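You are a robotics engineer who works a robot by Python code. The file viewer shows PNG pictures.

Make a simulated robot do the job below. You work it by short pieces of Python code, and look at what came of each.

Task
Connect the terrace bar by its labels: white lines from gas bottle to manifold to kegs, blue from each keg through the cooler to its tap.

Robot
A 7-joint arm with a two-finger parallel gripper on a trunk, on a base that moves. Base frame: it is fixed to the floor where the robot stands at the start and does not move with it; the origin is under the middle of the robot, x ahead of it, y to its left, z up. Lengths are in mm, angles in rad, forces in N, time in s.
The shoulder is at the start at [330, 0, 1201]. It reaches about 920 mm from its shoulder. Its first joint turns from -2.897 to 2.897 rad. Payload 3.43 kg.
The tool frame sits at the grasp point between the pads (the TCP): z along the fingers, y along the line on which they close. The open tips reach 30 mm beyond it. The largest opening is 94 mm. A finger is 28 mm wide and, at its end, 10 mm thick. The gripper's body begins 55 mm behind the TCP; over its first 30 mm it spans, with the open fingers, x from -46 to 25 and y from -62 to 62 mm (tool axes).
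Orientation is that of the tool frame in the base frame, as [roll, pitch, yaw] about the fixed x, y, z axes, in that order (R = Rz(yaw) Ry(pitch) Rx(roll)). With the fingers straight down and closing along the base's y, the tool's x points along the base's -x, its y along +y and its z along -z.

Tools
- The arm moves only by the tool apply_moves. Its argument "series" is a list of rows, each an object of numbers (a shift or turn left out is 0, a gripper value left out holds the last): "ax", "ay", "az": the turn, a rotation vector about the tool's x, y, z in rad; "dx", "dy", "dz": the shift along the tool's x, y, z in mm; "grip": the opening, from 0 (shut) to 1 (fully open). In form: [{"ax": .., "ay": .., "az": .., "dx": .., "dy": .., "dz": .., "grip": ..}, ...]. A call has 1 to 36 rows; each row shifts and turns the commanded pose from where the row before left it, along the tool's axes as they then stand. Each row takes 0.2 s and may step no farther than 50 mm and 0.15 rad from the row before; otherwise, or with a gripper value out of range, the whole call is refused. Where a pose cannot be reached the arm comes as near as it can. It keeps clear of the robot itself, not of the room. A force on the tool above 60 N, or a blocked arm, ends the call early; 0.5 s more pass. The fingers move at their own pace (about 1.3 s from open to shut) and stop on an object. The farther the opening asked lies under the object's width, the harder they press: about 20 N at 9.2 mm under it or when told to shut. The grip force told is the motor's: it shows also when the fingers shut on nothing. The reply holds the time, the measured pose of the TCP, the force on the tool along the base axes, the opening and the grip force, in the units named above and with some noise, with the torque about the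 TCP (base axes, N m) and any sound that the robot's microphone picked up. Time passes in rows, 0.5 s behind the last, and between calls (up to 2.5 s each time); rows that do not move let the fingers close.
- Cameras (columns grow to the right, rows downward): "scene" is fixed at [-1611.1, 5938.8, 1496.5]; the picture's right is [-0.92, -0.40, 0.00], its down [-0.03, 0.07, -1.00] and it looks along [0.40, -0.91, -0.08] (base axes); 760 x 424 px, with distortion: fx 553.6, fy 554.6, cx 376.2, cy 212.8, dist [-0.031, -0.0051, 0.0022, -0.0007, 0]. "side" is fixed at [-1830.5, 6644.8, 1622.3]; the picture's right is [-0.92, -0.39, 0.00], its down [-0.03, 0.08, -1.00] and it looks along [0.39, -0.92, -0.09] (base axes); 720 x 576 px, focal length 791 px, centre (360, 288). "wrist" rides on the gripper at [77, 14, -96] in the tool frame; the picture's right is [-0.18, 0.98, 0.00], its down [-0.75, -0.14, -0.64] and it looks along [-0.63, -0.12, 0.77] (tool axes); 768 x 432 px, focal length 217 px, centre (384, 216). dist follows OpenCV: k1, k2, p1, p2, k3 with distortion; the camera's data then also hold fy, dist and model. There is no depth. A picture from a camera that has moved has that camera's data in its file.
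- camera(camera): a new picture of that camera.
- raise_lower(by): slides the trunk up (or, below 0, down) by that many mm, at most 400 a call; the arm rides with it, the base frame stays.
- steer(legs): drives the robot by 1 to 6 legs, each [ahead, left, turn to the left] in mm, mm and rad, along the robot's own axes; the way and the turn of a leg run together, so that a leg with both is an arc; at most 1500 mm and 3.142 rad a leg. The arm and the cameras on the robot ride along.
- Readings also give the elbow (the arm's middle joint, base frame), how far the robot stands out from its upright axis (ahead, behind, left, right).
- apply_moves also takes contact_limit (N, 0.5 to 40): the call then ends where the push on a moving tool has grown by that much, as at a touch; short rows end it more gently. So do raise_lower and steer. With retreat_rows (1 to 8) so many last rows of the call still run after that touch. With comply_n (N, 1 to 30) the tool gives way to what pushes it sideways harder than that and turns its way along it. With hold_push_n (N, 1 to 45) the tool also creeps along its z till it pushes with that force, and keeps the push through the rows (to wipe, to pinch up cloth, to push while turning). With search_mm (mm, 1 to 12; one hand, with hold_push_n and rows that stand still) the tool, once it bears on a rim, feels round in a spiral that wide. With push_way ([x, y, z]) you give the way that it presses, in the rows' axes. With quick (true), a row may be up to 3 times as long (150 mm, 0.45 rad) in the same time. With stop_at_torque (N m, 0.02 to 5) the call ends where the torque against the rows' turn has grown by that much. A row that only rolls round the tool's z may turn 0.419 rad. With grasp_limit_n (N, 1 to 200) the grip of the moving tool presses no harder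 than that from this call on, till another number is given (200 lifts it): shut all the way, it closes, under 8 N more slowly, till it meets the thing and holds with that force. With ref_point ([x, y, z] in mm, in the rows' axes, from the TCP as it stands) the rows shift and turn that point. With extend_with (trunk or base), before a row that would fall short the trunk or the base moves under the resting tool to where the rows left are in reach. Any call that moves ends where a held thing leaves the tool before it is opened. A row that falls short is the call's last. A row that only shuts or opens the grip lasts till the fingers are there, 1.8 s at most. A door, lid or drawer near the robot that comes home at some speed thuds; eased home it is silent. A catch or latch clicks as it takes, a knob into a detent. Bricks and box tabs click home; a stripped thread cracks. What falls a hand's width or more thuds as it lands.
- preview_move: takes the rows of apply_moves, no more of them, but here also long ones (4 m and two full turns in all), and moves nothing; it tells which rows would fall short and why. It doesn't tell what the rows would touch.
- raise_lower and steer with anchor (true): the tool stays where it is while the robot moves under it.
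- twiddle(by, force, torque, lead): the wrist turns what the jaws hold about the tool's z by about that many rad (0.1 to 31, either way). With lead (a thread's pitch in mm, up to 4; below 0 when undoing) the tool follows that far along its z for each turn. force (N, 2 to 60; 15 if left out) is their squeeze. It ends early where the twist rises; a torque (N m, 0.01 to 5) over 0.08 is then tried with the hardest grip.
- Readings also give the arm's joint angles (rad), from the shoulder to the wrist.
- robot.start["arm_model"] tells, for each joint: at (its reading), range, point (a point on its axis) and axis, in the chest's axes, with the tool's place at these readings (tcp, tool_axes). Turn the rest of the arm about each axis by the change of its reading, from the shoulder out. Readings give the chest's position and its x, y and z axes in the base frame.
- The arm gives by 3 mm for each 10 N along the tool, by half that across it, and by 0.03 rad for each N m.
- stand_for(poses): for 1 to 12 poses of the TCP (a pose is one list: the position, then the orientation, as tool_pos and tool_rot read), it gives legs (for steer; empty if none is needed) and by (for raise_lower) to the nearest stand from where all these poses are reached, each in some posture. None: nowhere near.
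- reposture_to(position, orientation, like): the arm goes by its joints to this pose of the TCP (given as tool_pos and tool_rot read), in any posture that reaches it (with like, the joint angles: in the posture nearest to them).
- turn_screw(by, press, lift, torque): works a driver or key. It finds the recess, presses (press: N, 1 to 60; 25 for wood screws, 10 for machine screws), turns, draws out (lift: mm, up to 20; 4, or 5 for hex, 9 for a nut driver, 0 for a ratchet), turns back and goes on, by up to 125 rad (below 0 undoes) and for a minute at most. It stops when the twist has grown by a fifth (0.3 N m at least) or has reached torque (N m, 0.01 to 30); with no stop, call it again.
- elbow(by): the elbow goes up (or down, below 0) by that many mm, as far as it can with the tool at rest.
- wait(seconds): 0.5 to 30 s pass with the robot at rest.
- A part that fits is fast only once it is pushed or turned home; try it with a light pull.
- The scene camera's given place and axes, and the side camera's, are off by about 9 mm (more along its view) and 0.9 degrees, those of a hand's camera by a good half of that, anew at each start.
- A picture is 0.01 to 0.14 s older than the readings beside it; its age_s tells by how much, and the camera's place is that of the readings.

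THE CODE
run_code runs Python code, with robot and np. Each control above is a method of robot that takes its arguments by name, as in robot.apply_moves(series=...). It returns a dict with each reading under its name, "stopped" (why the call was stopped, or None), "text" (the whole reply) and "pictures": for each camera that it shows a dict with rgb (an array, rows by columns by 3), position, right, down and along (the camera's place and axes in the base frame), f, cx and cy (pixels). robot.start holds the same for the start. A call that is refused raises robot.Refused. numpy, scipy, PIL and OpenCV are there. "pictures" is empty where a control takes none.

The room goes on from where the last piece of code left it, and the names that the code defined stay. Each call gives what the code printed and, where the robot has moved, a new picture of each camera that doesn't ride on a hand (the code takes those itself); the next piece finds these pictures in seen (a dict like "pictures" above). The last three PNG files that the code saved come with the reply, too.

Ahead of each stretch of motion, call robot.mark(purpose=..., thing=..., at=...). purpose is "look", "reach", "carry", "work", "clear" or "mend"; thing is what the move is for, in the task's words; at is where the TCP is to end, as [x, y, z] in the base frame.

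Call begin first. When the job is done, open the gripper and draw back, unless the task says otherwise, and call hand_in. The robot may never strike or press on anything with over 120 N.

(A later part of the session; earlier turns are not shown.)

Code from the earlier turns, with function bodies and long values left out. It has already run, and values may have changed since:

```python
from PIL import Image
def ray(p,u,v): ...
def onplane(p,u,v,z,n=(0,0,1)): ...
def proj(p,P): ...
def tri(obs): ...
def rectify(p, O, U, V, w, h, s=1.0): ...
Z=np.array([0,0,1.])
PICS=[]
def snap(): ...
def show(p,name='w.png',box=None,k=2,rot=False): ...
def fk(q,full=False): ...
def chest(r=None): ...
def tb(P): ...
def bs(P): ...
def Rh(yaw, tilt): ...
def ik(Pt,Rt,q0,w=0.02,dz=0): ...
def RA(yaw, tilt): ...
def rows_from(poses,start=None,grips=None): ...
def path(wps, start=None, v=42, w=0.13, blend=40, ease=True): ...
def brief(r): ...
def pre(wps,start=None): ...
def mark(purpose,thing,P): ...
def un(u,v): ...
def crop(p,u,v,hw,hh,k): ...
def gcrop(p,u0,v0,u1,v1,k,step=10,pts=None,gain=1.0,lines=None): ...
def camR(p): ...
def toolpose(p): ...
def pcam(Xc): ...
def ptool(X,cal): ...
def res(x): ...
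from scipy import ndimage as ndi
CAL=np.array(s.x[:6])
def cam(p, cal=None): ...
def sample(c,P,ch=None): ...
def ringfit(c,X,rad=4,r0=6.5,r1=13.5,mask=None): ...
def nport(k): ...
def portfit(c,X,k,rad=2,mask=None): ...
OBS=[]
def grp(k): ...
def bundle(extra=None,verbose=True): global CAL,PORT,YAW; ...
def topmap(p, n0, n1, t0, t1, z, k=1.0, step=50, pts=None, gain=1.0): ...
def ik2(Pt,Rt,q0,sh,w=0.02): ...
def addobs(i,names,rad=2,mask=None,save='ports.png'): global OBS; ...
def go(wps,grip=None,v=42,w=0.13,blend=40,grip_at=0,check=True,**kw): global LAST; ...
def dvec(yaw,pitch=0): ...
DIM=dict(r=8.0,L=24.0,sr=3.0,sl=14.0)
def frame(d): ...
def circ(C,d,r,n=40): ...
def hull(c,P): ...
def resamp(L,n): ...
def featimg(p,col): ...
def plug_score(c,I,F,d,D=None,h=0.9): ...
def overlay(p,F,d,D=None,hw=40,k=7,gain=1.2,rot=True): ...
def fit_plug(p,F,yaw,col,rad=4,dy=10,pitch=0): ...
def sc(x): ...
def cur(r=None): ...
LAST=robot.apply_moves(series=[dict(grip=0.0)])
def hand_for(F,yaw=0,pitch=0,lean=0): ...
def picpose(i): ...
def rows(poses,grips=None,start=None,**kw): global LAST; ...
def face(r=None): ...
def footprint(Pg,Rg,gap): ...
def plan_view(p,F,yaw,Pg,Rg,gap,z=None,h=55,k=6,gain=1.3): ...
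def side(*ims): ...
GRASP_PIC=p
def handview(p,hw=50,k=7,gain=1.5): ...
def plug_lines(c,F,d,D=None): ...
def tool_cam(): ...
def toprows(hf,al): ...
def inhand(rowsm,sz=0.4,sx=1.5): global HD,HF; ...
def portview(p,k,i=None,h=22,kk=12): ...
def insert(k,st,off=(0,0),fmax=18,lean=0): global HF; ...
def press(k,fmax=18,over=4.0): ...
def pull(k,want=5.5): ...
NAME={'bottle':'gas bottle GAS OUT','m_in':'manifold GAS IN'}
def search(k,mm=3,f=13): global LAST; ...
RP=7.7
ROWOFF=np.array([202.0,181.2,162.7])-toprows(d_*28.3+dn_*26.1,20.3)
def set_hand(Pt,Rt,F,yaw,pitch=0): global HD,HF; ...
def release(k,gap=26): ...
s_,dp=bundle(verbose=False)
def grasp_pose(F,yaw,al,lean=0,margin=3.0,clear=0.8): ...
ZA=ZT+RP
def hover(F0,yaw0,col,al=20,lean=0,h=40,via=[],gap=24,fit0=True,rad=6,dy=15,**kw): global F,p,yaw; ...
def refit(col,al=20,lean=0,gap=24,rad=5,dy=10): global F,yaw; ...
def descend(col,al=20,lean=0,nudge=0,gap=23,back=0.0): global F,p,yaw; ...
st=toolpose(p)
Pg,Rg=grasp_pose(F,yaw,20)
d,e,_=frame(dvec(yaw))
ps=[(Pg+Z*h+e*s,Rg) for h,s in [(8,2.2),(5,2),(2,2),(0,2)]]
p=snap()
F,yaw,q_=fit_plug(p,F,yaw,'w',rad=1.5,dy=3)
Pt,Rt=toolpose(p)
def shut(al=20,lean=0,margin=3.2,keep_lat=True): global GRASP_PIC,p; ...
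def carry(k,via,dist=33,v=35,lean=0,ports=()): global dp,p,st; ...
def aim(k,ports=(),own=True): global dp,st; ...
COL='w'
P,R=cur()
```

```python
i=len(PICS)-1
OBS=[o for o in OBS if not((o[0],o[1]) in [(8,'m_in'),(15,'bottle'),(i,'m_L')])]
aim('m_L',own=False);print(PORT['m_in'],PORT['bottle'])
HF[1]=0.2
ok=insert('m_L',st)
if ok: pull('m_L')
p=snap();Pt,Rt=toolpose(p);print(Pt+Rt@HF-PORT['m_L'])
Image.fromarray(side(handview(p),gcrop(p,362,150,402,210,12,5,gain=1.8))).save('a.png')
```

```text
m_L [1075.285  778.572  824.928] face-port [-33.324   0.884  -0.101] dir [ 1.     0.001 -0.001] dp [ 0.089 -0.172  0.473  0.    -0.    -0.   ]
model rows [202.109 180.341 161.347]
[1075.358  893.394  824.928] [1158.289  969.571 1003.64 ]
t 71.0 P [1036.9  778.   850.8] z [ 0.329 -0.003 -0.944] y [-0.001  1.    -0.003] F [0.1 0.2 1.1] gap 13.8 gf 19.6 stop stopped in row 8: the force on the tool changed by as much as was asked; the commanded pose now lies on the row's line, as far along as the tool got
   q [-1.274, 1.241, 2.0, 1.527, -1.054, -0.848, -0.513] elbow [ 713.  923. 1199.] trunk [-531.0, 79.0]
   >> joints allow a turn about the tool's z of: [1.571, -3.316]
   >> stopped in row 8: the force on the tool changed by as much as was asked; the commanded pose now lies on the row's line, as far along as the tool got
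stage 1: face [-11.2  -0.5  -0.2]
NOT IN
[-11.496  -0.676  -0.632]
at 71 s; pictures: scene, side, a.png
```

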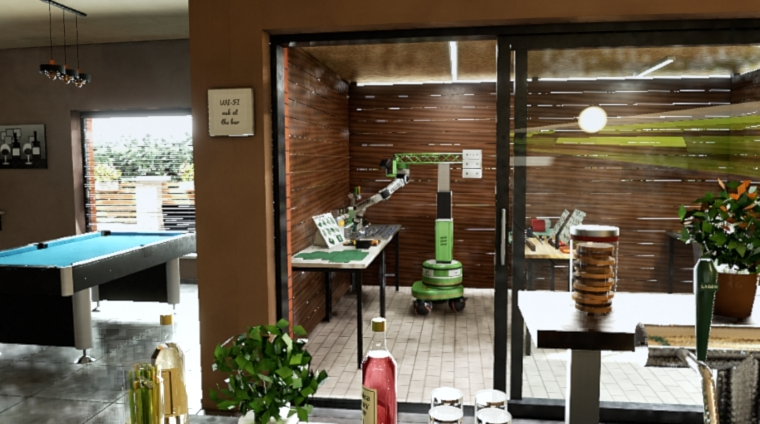

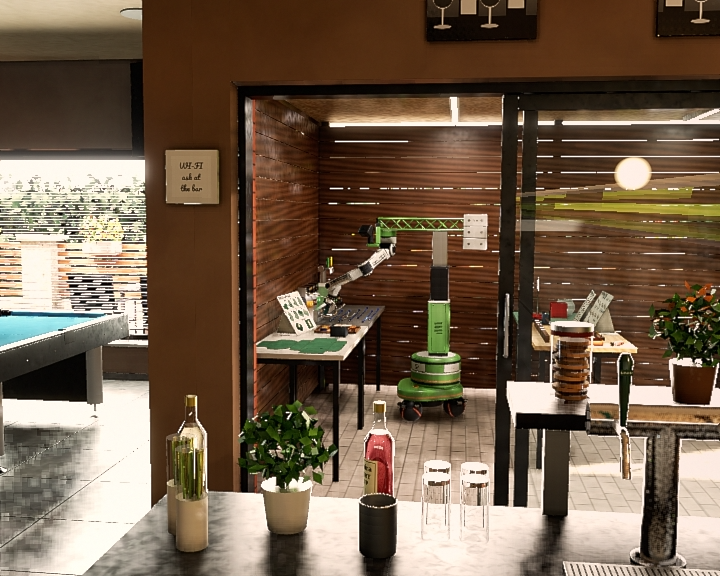

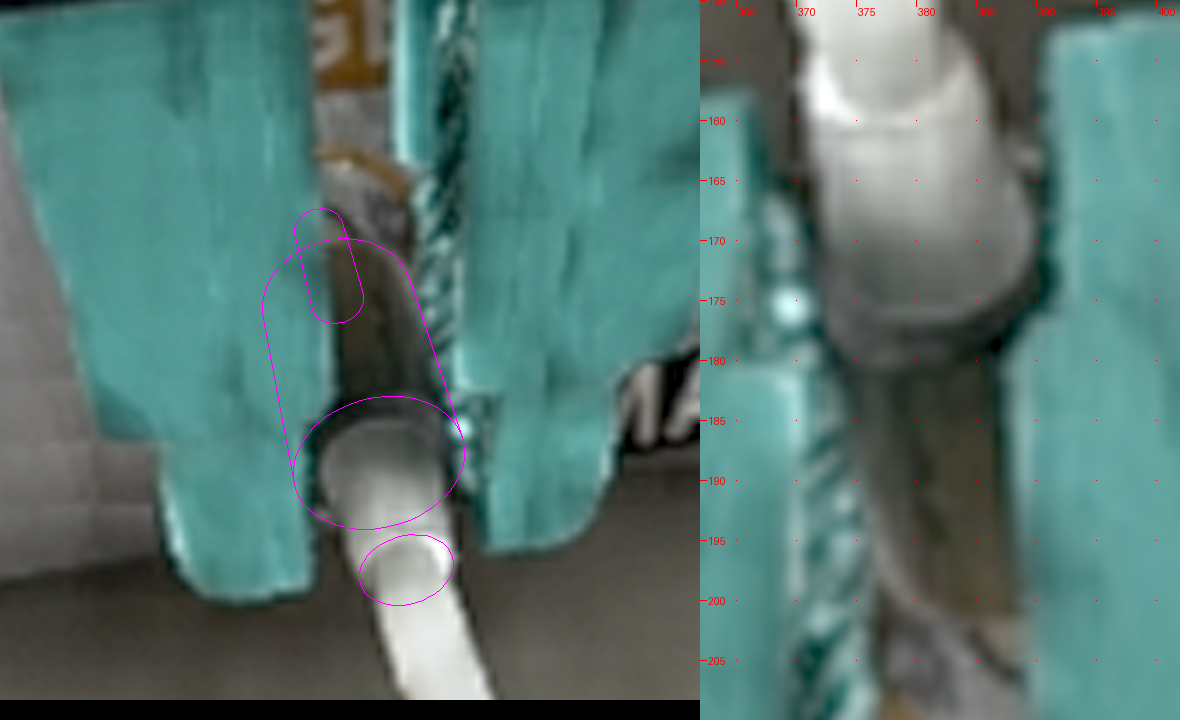

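```python
P,R=cur()
rows([(P+[s,0.4,0.6],R) for s in [0.5,2,3.5,5,6.5,8,9.5]],contact_limit=11)
print(face()-PORT['m_L'],LAST['torque'])
```

```text
t 72.7 P [1041.6  777.2  851.5] z [ 0.32  -0.005 -0.947] y [ 0.     1.    -0.005] F [-9.  -1.8  3. ] gap 13.8 gf 20.1 stop None
   q [-1.255, 1.239, 1.988, 1.497, -1.079, -0.855, -0.489] elbow [ 721.  920. 1202.] trunk [-531.0, 79.0]
   >> joints allow a turn about the tool's z of: [1.745, -3.316]
[-6.791 -1.328  0.292] [-0.04, 0.13, -0.02]
at 73 s; pictures: scene, side
```

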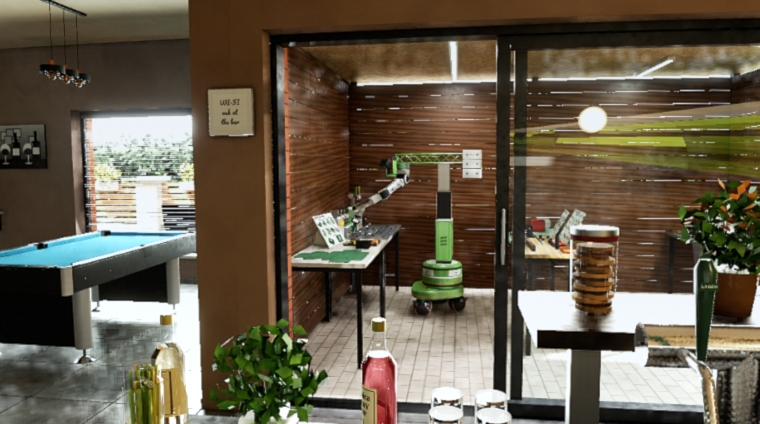

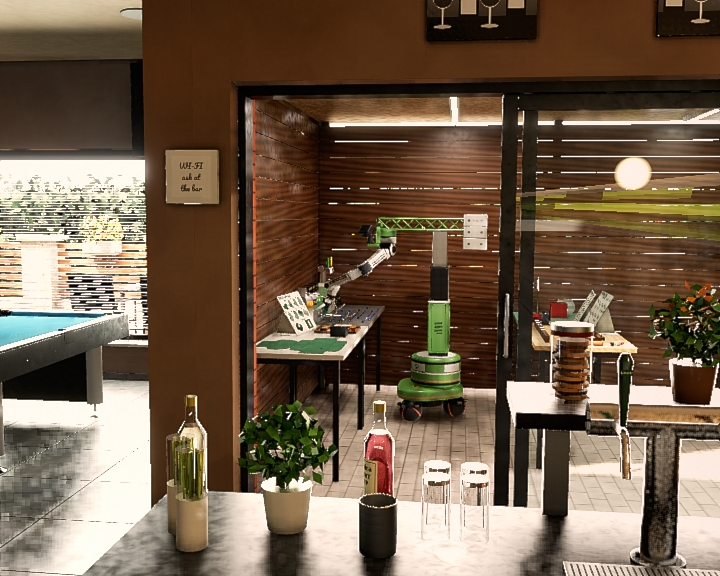

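```python
def press(k,fmax=19,over=4.0):
    P,R=cur();Fo=tb(LAST['ft_force']);dep=(face()-PORT[k])[0]
    lat=np.r_[0,np.clip(Fo[1:]*0.2,-1,1)];way=over-dep+min(Fo[0],0)/3
    n=int(np.ceil(way/1.3))
    r=rows([(P+lat+[s,0,0],R) for s in np.linspace(0,way,n+1)[1:]],contact_limit=max(4,fmax+min(Fo[0],0)))
    print('stage 2: face',np.round(face()-PORT[k],1))
    return 'snap' in r['text'] or 'click' in r['text']
k='m_L'
ok=press(k)
if ok: pull(k)
p=snap();Pt,Rt=toolpose(p);print(Pt+Rt@HF-PORT[k])
Image.fromarray(side(handview(p),gcrop(p,362,150,402,210,12,5,gain=1.8))).save('a.png')
```

```text
t 74.1 P [1047.8  778.1  851.6] z [ 0.312 -0.001 -0.95 ] y [-0.005  1.    -0.002] F [-14.5  -0.8   0.7] gap 13.8 gf 20.1 stop None
   q [-1.237, 1.237, 1.979, 1.473, -1.094, -0.864, -0.476] elbow [ 725.  916. 1199.] trunk [-531.0, 79.0]
   >> joints allow a turn about the tool's z of: [1.92, -3.316]
   >> heard: snap
stage 2: face [-0.9 -0.2  0.2]
t 75.0 P [1047.3  779.   852.1] z [ 0.327 -0.002 -0.945] y [-0.002  1.    -0.003] F [ 5.3  0.9 -3.8] gap 13.8 gf 20.4 stop None
   q [-1.25, 1.234, 1.981, 1.489, -1.073, -0.853, -0.489] elbow [ 721.  918. 1200.] trunk [-531.0, 79.0]
   >> mean force: [4.19, 1.96, -2.82]
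   >> joints allow a turn about the tool's z of: [1.745, -3.316]
pull 5.3 face [-0.9  0.6  1.1]
[-1.665  0.009  1.544]
at 75 s; pictures: scene, side, a.png
```

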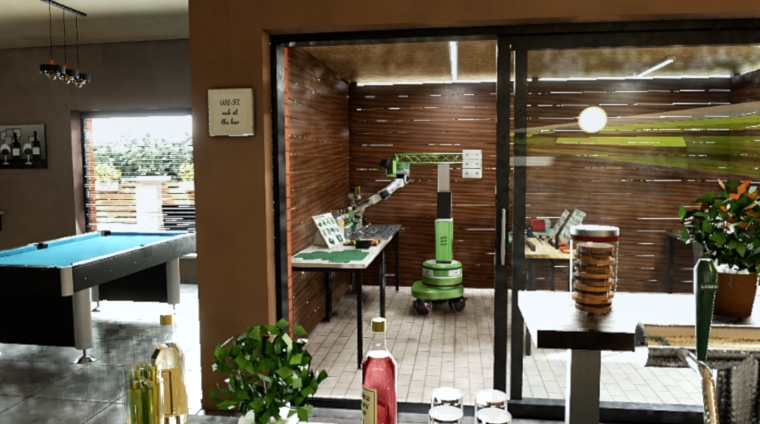

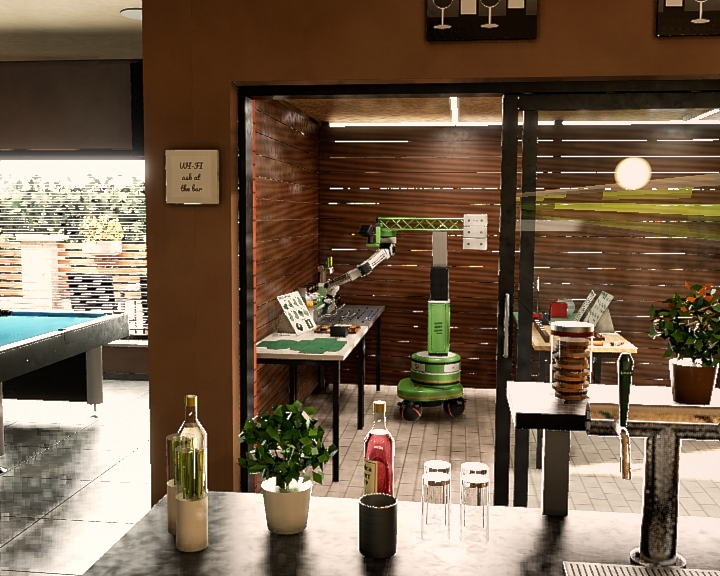

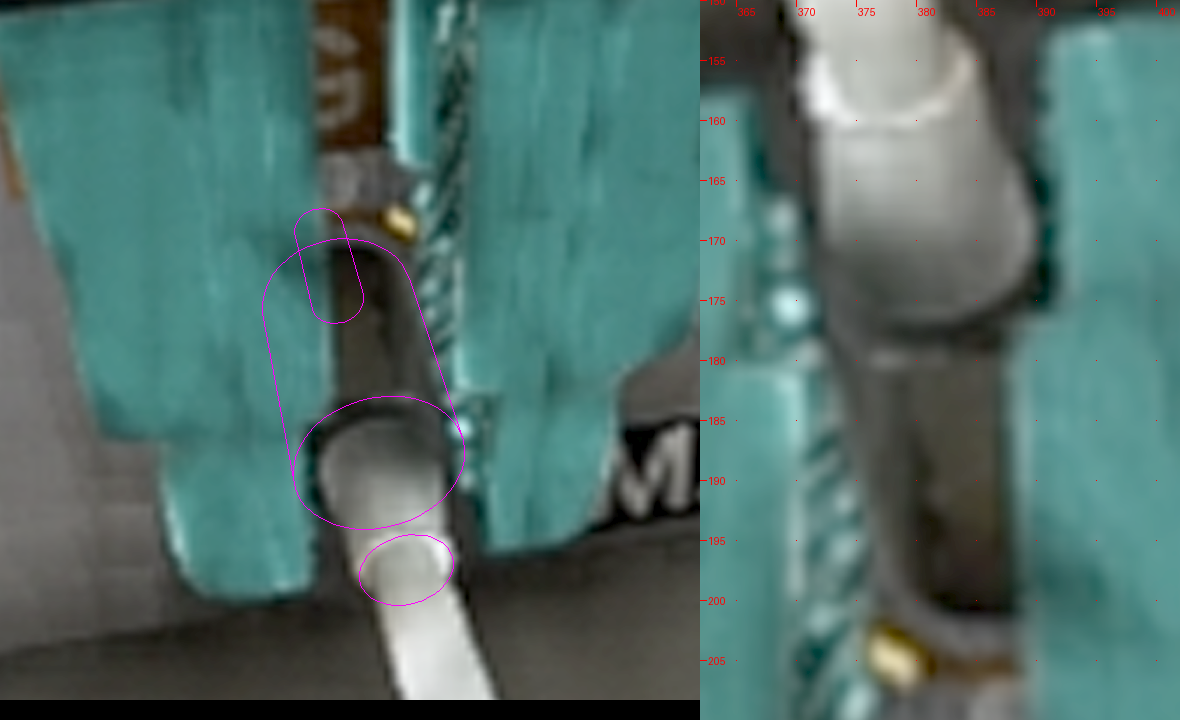

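```python
release('m_L')
P,R=cur()
mark('reach','white line (manifold to LAGER keg), second plug',(880,480,820))
go([(P+[-15,0,60],R),((910,620,950),RA(-80,20))])
p=snap();show(p,rot=True,k=1.5)
Image.fromarray(topmap(p,700,1100,200,750,ZA,2.5,50)).save('a.png')
```

```text
t 75.9 P [1048.   777.   851.4] z [ 0.327 -0.002 -0.945] y [-0.002  1.    -0.003] F [-0.1 -0.3 -0.2] gap 25.6 gf 0.1 stop None
   q [-1.246, 1.234, 1.979, 1.489, -1.072, -0.857, -0.492] elbow [ 724.  916. 1198.] trunk [-531.0, 79.0]
   >> joints allow a turn about the tool's z of: [1.745, -3.316]
t 79.3 P [911.7 621.3 950.1] z [ 0.064 -0.332 -0.941] y [0.985 0.173 0.006] F [-0.7 -1.   0.2] gap 25.6 gf 0.0 stop None
   q [-1.269, 1.428, 2.07, 2.004, -1.428, -0.902, 0.653] elbow [ 717.  941. 1263.] trunk [-531.0, 79.0]
   >> joints allow a turn about the tool's z of: [0.698, -4.189]
at 79 s; pictures: scene, side, w.png, a.png
```

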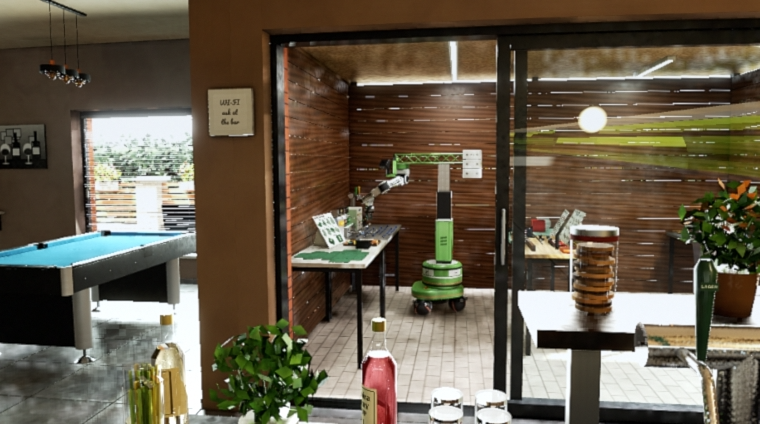

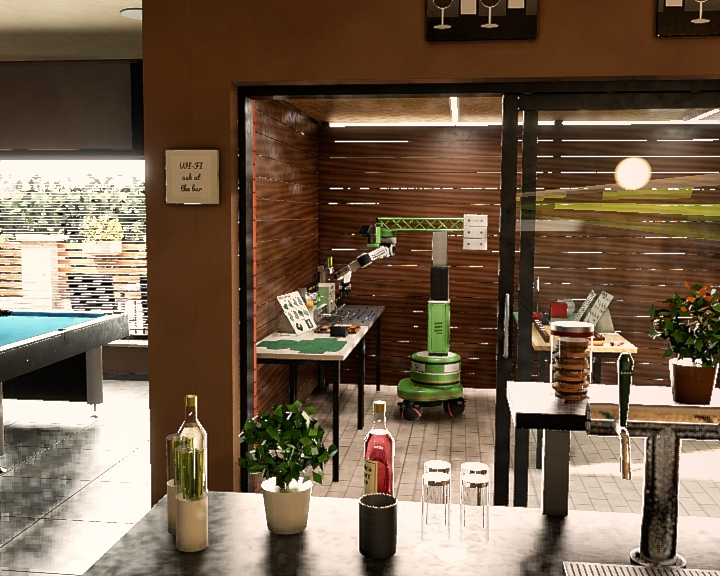

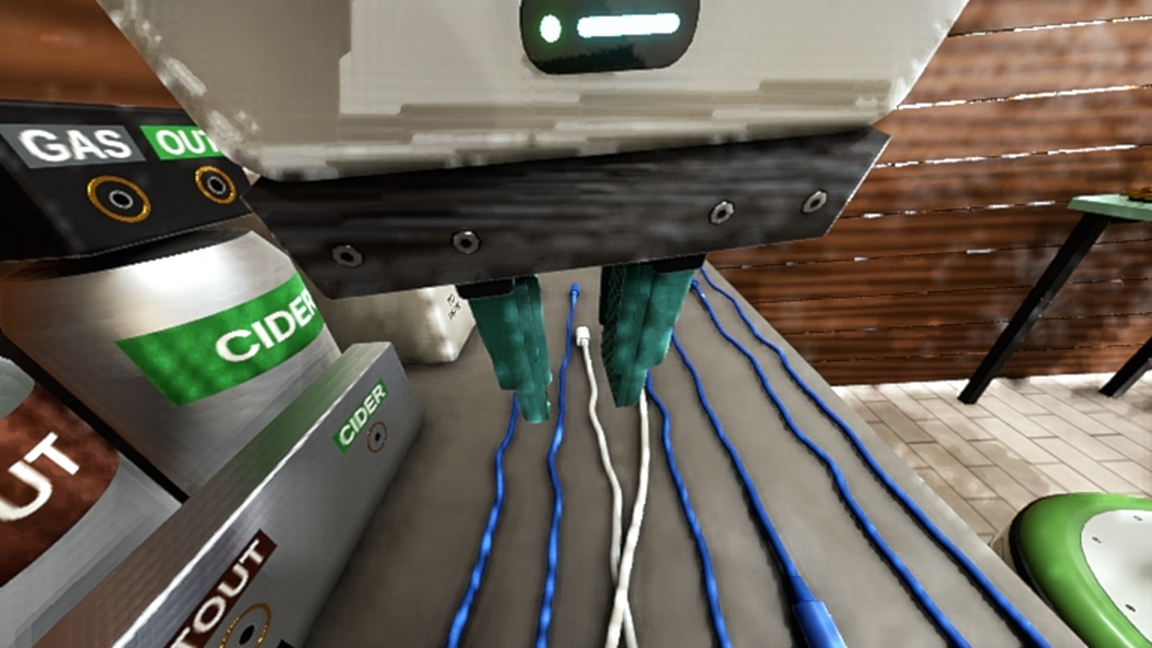

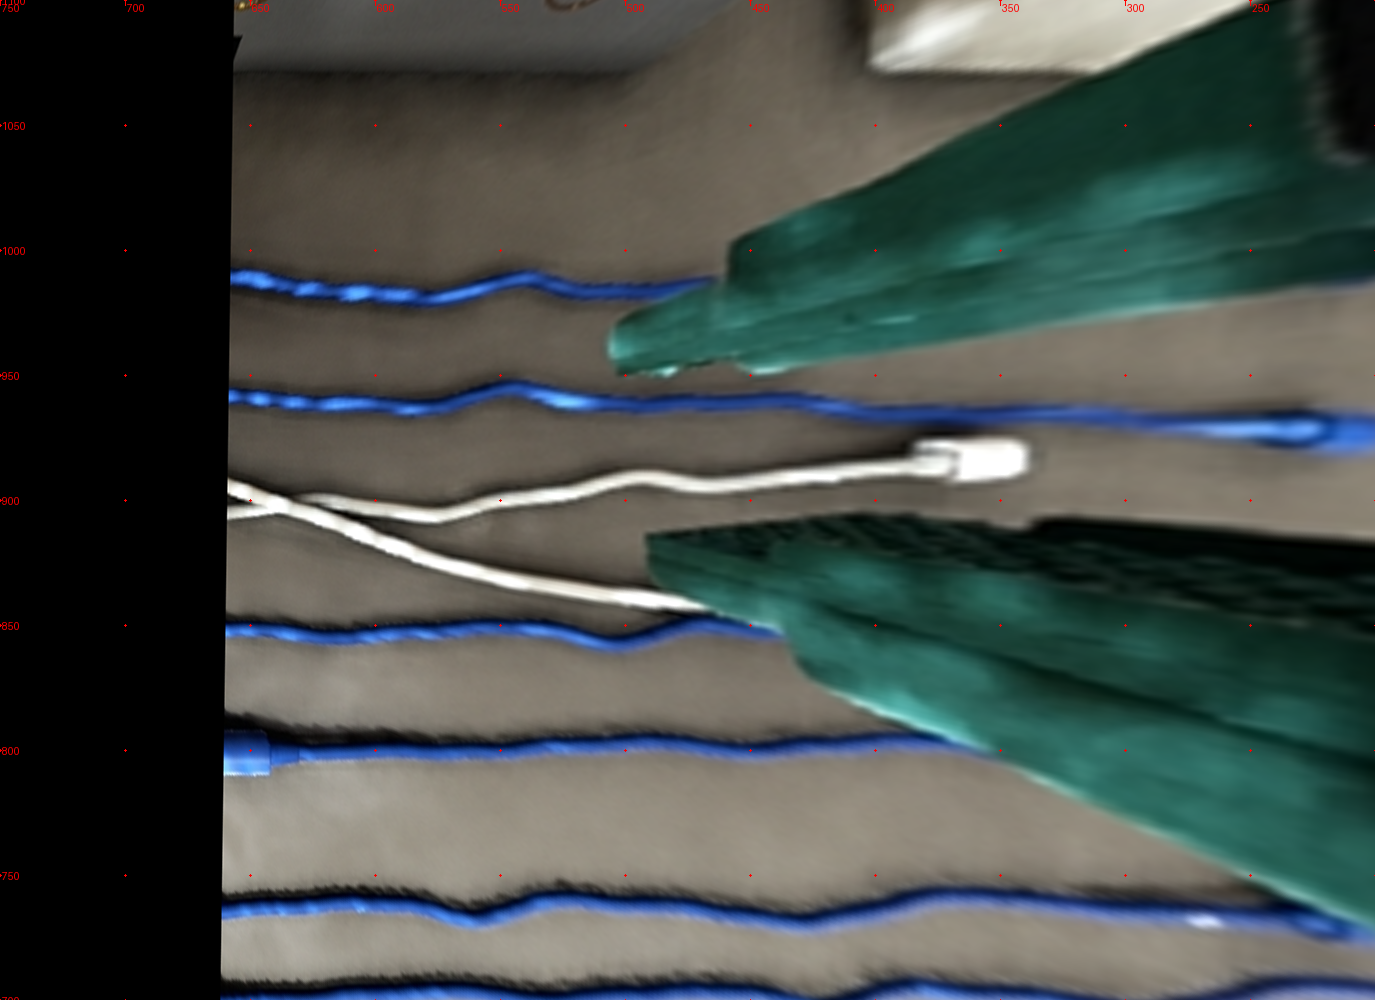

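```python
i=len(PICS)-1
addobs(i,['kC_gas','kC_out','m_C'],rad=3,save=None);s_,dp=bundle(verbose=False);print(CAL,dp[i])
F,yaw=np.array([856,400,ZA]),-93
Pg,Rg=grasp_pose(F,yaw,20)
go([(Pg+[0,0,45],Rg)],grip=23/94)
p=snap();show(p,rot=True,k=1.5)
refit('w',gap=23,rad=22,dy=10)
```

```text
kC_gas [-1.17 -0.67] 911 
kC_out [-1.12 -0.69] 1070 
m_C [-1.56 -0.14] 571 
[-6.342 -2.017  0.843 -0.003  0.011  0.002] [-0.015  0.757  0.324 -0.    -0.    -0.   ]
t 81.3 P [856.7 426.  860.5] z [-0.027 -0.343 -0.939] y [ 0.998 -0.054 -0.009] F [-0.3  0.1  0.2] gap 22.4 gf 0.1 stop None
   q [-0.806, 1.108, 2.091, 1.923, -1.058, -0.97, 0.328] elbow [ 826.  808. 1154.] trunk [-531.0, 79.0]
   >> joints allow a turn about the tool's z of: [3.665, -4.189]
fit [857.554 426.796 788.1  ] -90.8 0.58
at 81 s; pictures: scene, side, w.png, a.png
```

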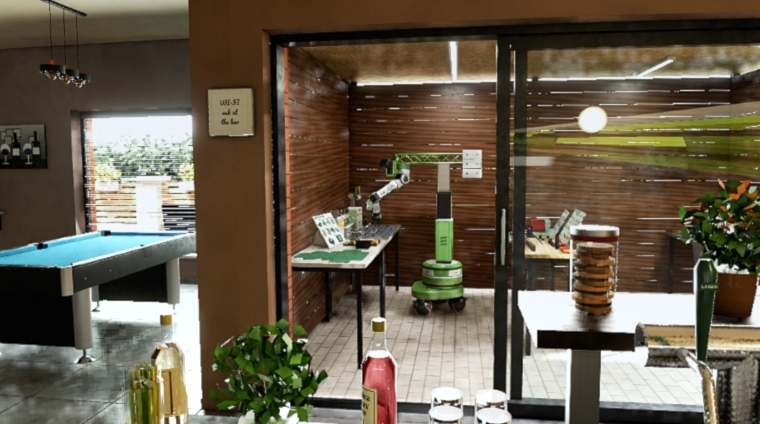

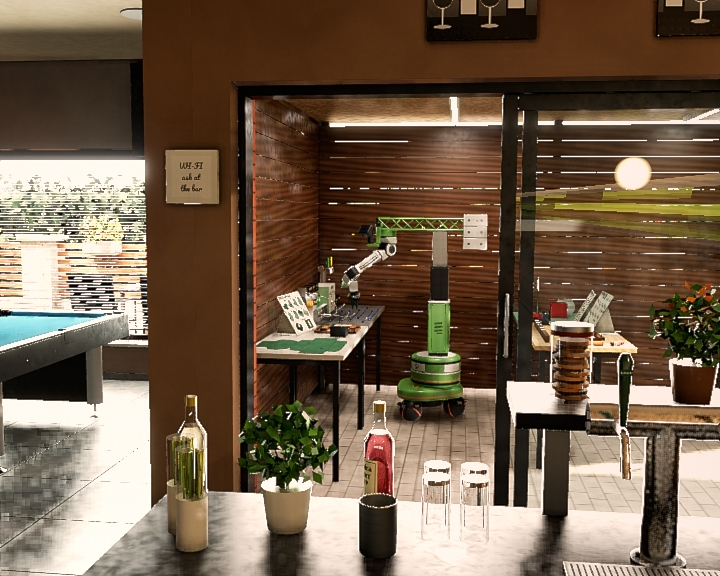

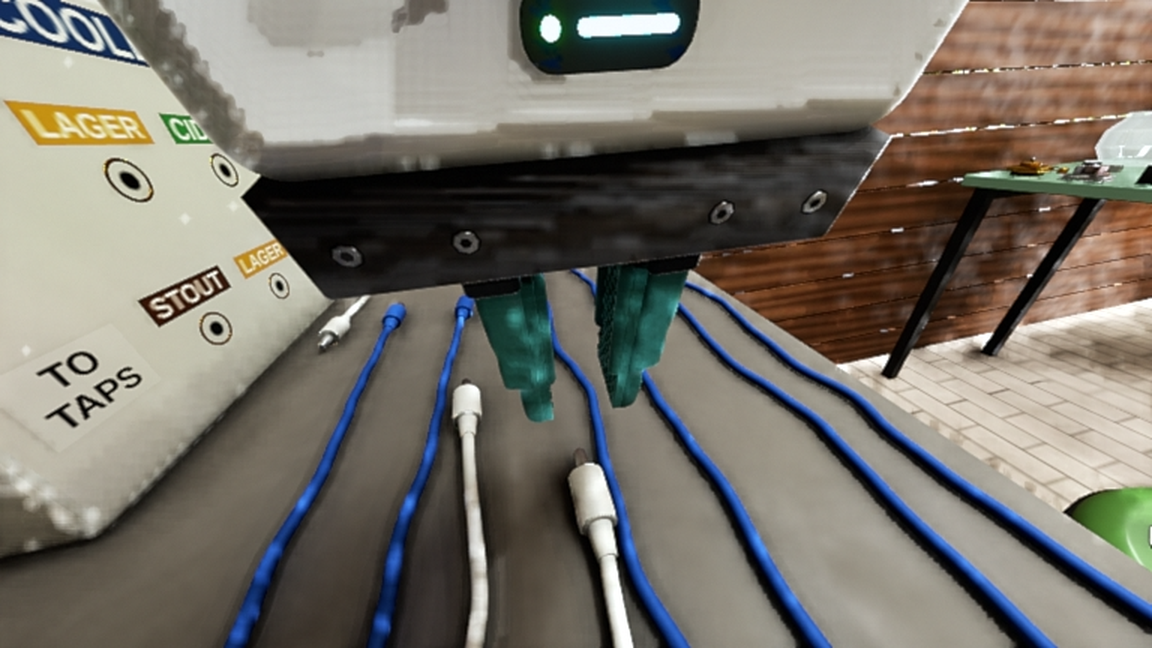

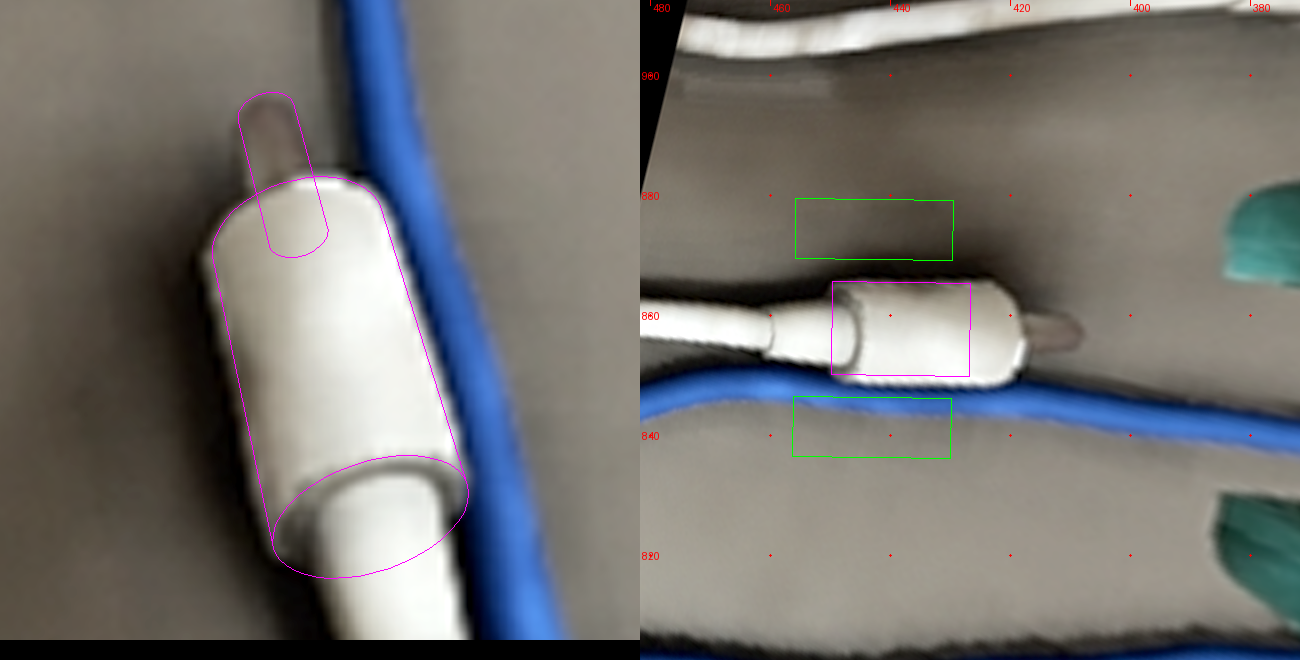

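```python
def descend(col,al=20,lean=0,nudge=0,gap=23,back=0.0,lat=0.0):
    global F,yaw,p
    st=toolpose(p);Pg,Rg=grasp_pose(F,yaw,al,lean);d,e,_=frame(dvec(yaw));sg=np.sign(nudge)
    if nudge:
        n1=nudge+2.5*sg
        hs=[(26,0),(15,0),(8.5,0),(6.3,.1*n1),(6.3,.4*n1),(6.3,.7*n1),(6.3,n1),(6.3,n1),(6,nudge),(3.5,nudge),(1.5,nudge),(0,nudge)]
    else: hs=[(26,lat),(15,lat),(7,lat),(3,lat),(1,lat),(0,lat)]
    ps=[(Pg+Z*h+e*s-d*back*(s/nudge if nudge else 1),Rg) for h,s in hs]
    rows(ps,start=st,contact_limit=4.5)
    p=snap();F0=F.copy()
    if nudge:
        F,yaw,q_=fit_plug(p,F+e*(n1-sg*(gap/2-RP)),yaw,col,rad=4,dy=15)
    else: F,yaw,q_=fit_plug(p,F,yaw,col,rad=1.5,dy=3)
    Pt,Rt=toolpose(p);print('fit',F,round(yaw,1),round(q_,2),'moved',np.round([(F-F0)@d,(F-F0)@e],1),'FN',round((F-Pt)@d,1),'FZ',round(Pt[2]-F[2],1),'lat',round((F-Pt)@e,1))
    Image.fromarray(overlay(p,F,dvec(yaw),None,45,8,1.4)).save('b.png')
addobs(len(PICS)-1,['cin_L','cout_S','cout_L'],rad=3,save=None);s_,dp=bundle(verbose=False)
mark('reach','white line (manifold to LAGER keg), second plug',grasp_pose(F,yaw,20)[0]+[16,0,0])
descend('w',nudge=16,back=1.5)
```

```text
cin_L [-1.59 -1.29] 6462 
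cout_S [-1.82 -1.11] 5404 
cout_L [-1.6  -1.11] 4670 
t 85.9 P [873.  455.2 816.7] z [-0.008 -0.344 -0.939] y [ 1.    -0.016 -0.002] F [-0.   0.7  1.1] gap 22.5 gf 0.5 stop stopped in row 12: the force on the tool changed by as much as was asked; the commanded pose now lies on the row's line, as far along as the tool got
   q [-0.867, 1.084, 2.162, 1.805, -1.07, -0.866, 0.436] elbow [ 807.  819. 1144.] trunk [-531.0, 79.0]
   >> joints allow a turn about the tool's z of: [3.316, -4.189]
   >> stopped in row 12: the force on the tool changed by as much as was asked; the commanded pose now lies on the row's line, as far along as the tool got
fit [872.828 428.608 788.1  ] -95.2 0.13 moved [-2.  15.2] FN 27.4 FZ 29.9 lat 0.7
at 86 s; pictures: scene, side, b.png
```

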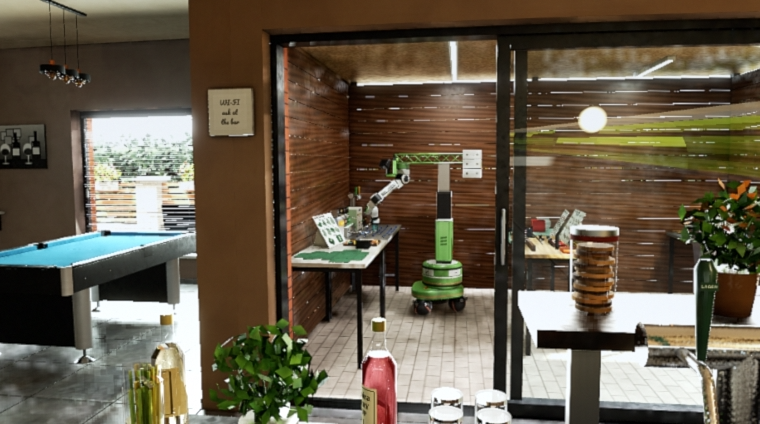

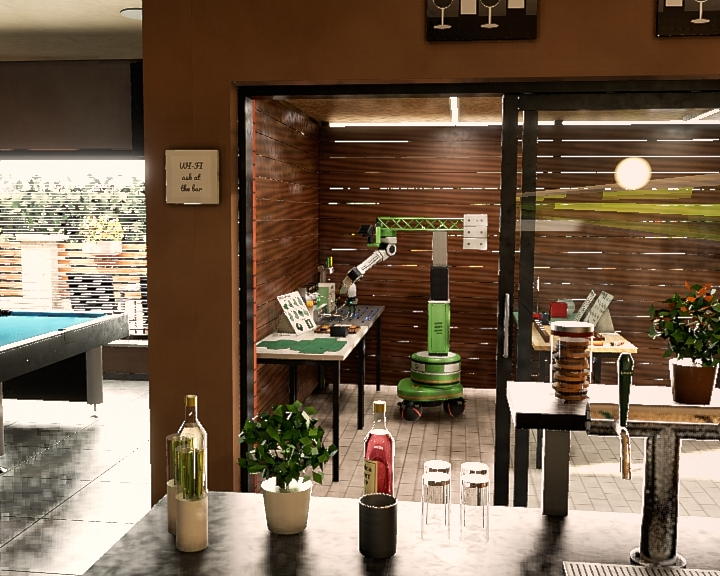

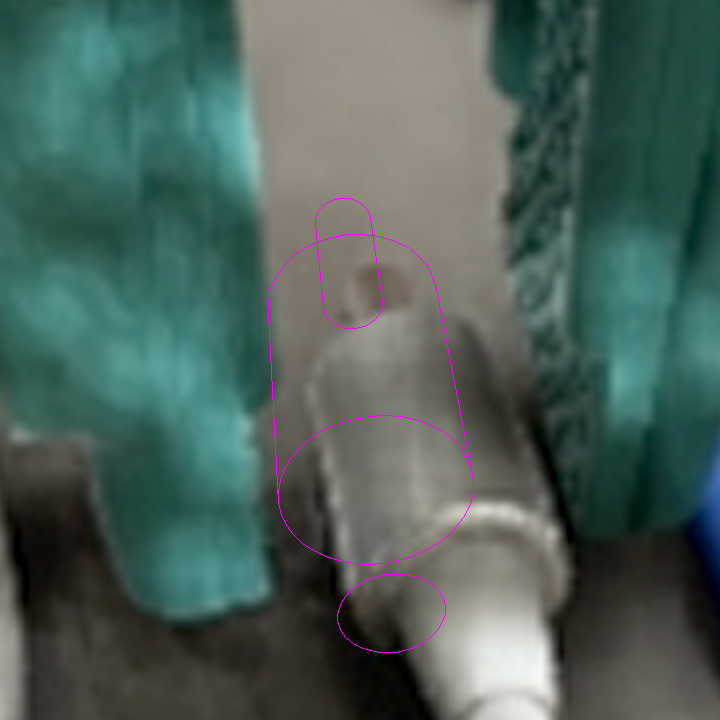

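```python
d,e,_=frame(dvec(-90.8))
def plug_score(c,I,F,d,D=None,h=0.9):
    L=plug_lines(c,F,d,D)[0];P,Nn=resamp(L,80)
    Nn*=np.sign(np.sum(Nn*(P-P.mean(0))))
    g=lambda X: ndi.map_coordinates(I,[X[:,1],X[:,0]],order=1)
    v=np.tanh((g(P-h*Nn)-g(P+h*Nn))/60)
    return np.mean(np.where(v>0,v,-v*SIGNLESS))
SIGNLESS=-1
def manual(dfw,dlat,dyaw=0,hw=45,k=8):
    global F,yaw
    d,e,_=frame(dvec(yaw));F=F+d*dfw+e*dlat;yaw=yaw+dyaw
    Pt,Rt=toolpose(p);dd=np.cross(Rt[:,1],Z);dd/=np.linalg.norm(dd)
    print(F,yaw,'FN',round((F-Pt)@dd,1),'FZ',round(Pt[2]-F[2],1),'lat',round((F-Pt)@np.cross(Z,dd),1))
    Image.fromarray(side(overlay(p,F,dvec(yaw),None,hw,k,1.4),plan_view(p,F,yaw,*grasp_pose(F,yaw,20),22.5))).save('b.png')
yaw=-90.8
manual(-11.3,-3.3,1.5)
```

```text
[869.686 439.953 788.1  ] -89.3 FN 16.1 FZ 29.9 lat -2.5
at 86 s; pictures: b.png
```

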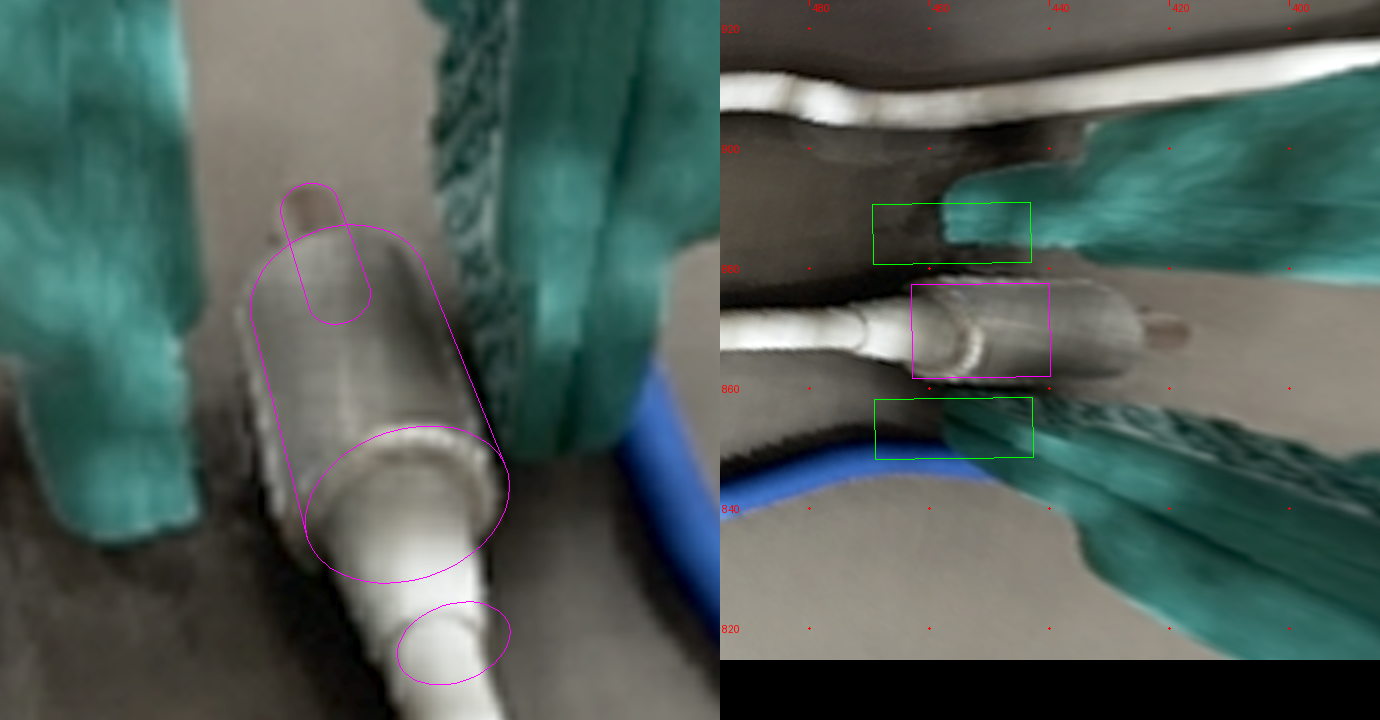

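```python
manual(-0.5,0.6,-0.7)
st=toolpose(p);Pg,Rg=grasp_pose(F,yaw,20);d,e,_=frame(dvec(yaw))
ps=[(Pg+Z*h+e*s+d*f_,Rg) for h,s,f_ in [(4.5,2,7),(4.5,2,2),(3,2,0),(1.5,2,0),(0,2,0)]]
rows(ps,grips=[18.5/94]+[None]*4,start=st,contact_limit=4.5)
p=snap();manual(0,0,0)
```

```text
[870.28 440.46 788.1 ] -90.0 FN 15.6 FZ 29.9 lat -1.9
t 87.4 P [870.9 465.8 813.3] z [ 0.004 -0.344 -0.939] y [1.    0.003 0.003] F [-0.7  0.2  0.2] gap 18.8 gf 0.1 stop None
   q [-0.899, 1.086, 2.18, 1.81, -1.052, -0.853, 0.429] elbow [ 800.  830. 1146.] trunk [-531.0, 79.0]
   >> joints allow a turn about the tool's z of: [3.316, -4.189]
[870.28 440.46 788.1 ] -90.0 FN 23.9 FZ 26.0 lat -1.4
at 87 s; pictures: scene, side, b.png
```

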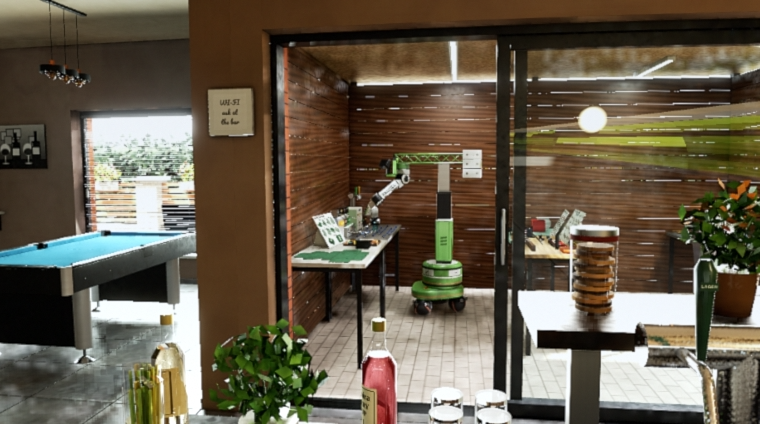

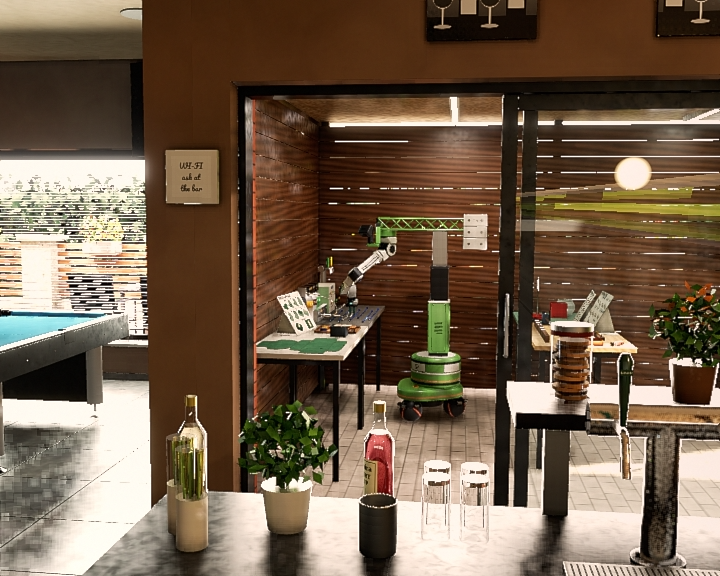

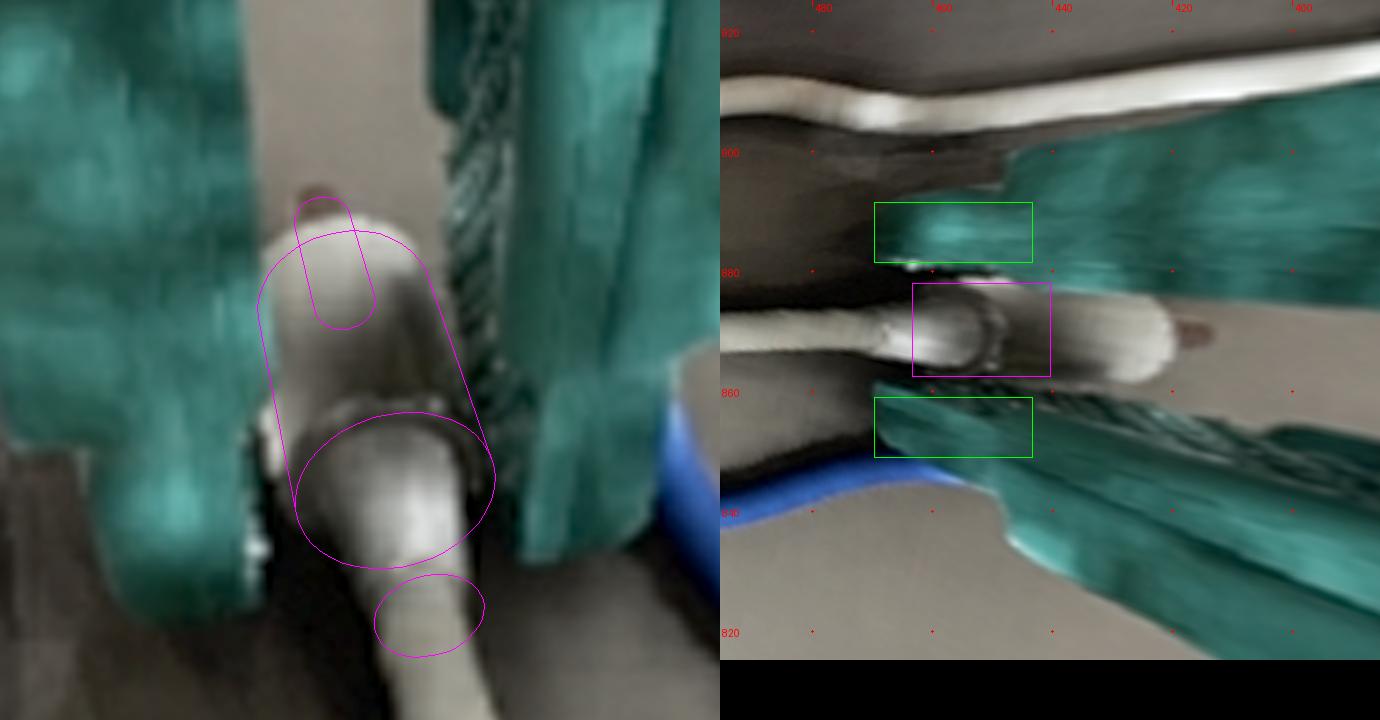

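```python
manual(2.3,0.6,0)
shut()
```

```text
[870.88 438.16 788.1 ] -90.0 FN 26.2 FZ 26.0 lat -0.8
shift [-0.     0.379 -0.   ]
t 88.3 P [871.1 465.9 812.9] z [ 0.004 -0.344 -0.939] y [1.    0.003 0.003] F [-0.   0.3 -0.7] gap 14.0 gf 19.9 stop None
   q [-0.899, 1.084, 2.18, 1.81, -1.054, -0.852, 0.431] elbow [ 800.  830. 1146.] trunk [-531.0, 79.0]
   >> joints allow a turn about the tool's z of: [3.316, -4.189]
hand [-16.145  -0.3    33.49 ] alpha 20.0 FN 26.6 margin 3.2 FZ 26.0
model rows [201.11  179.794 160.946]
at 88 s; pictures: scene, side, b.png, a.png
```

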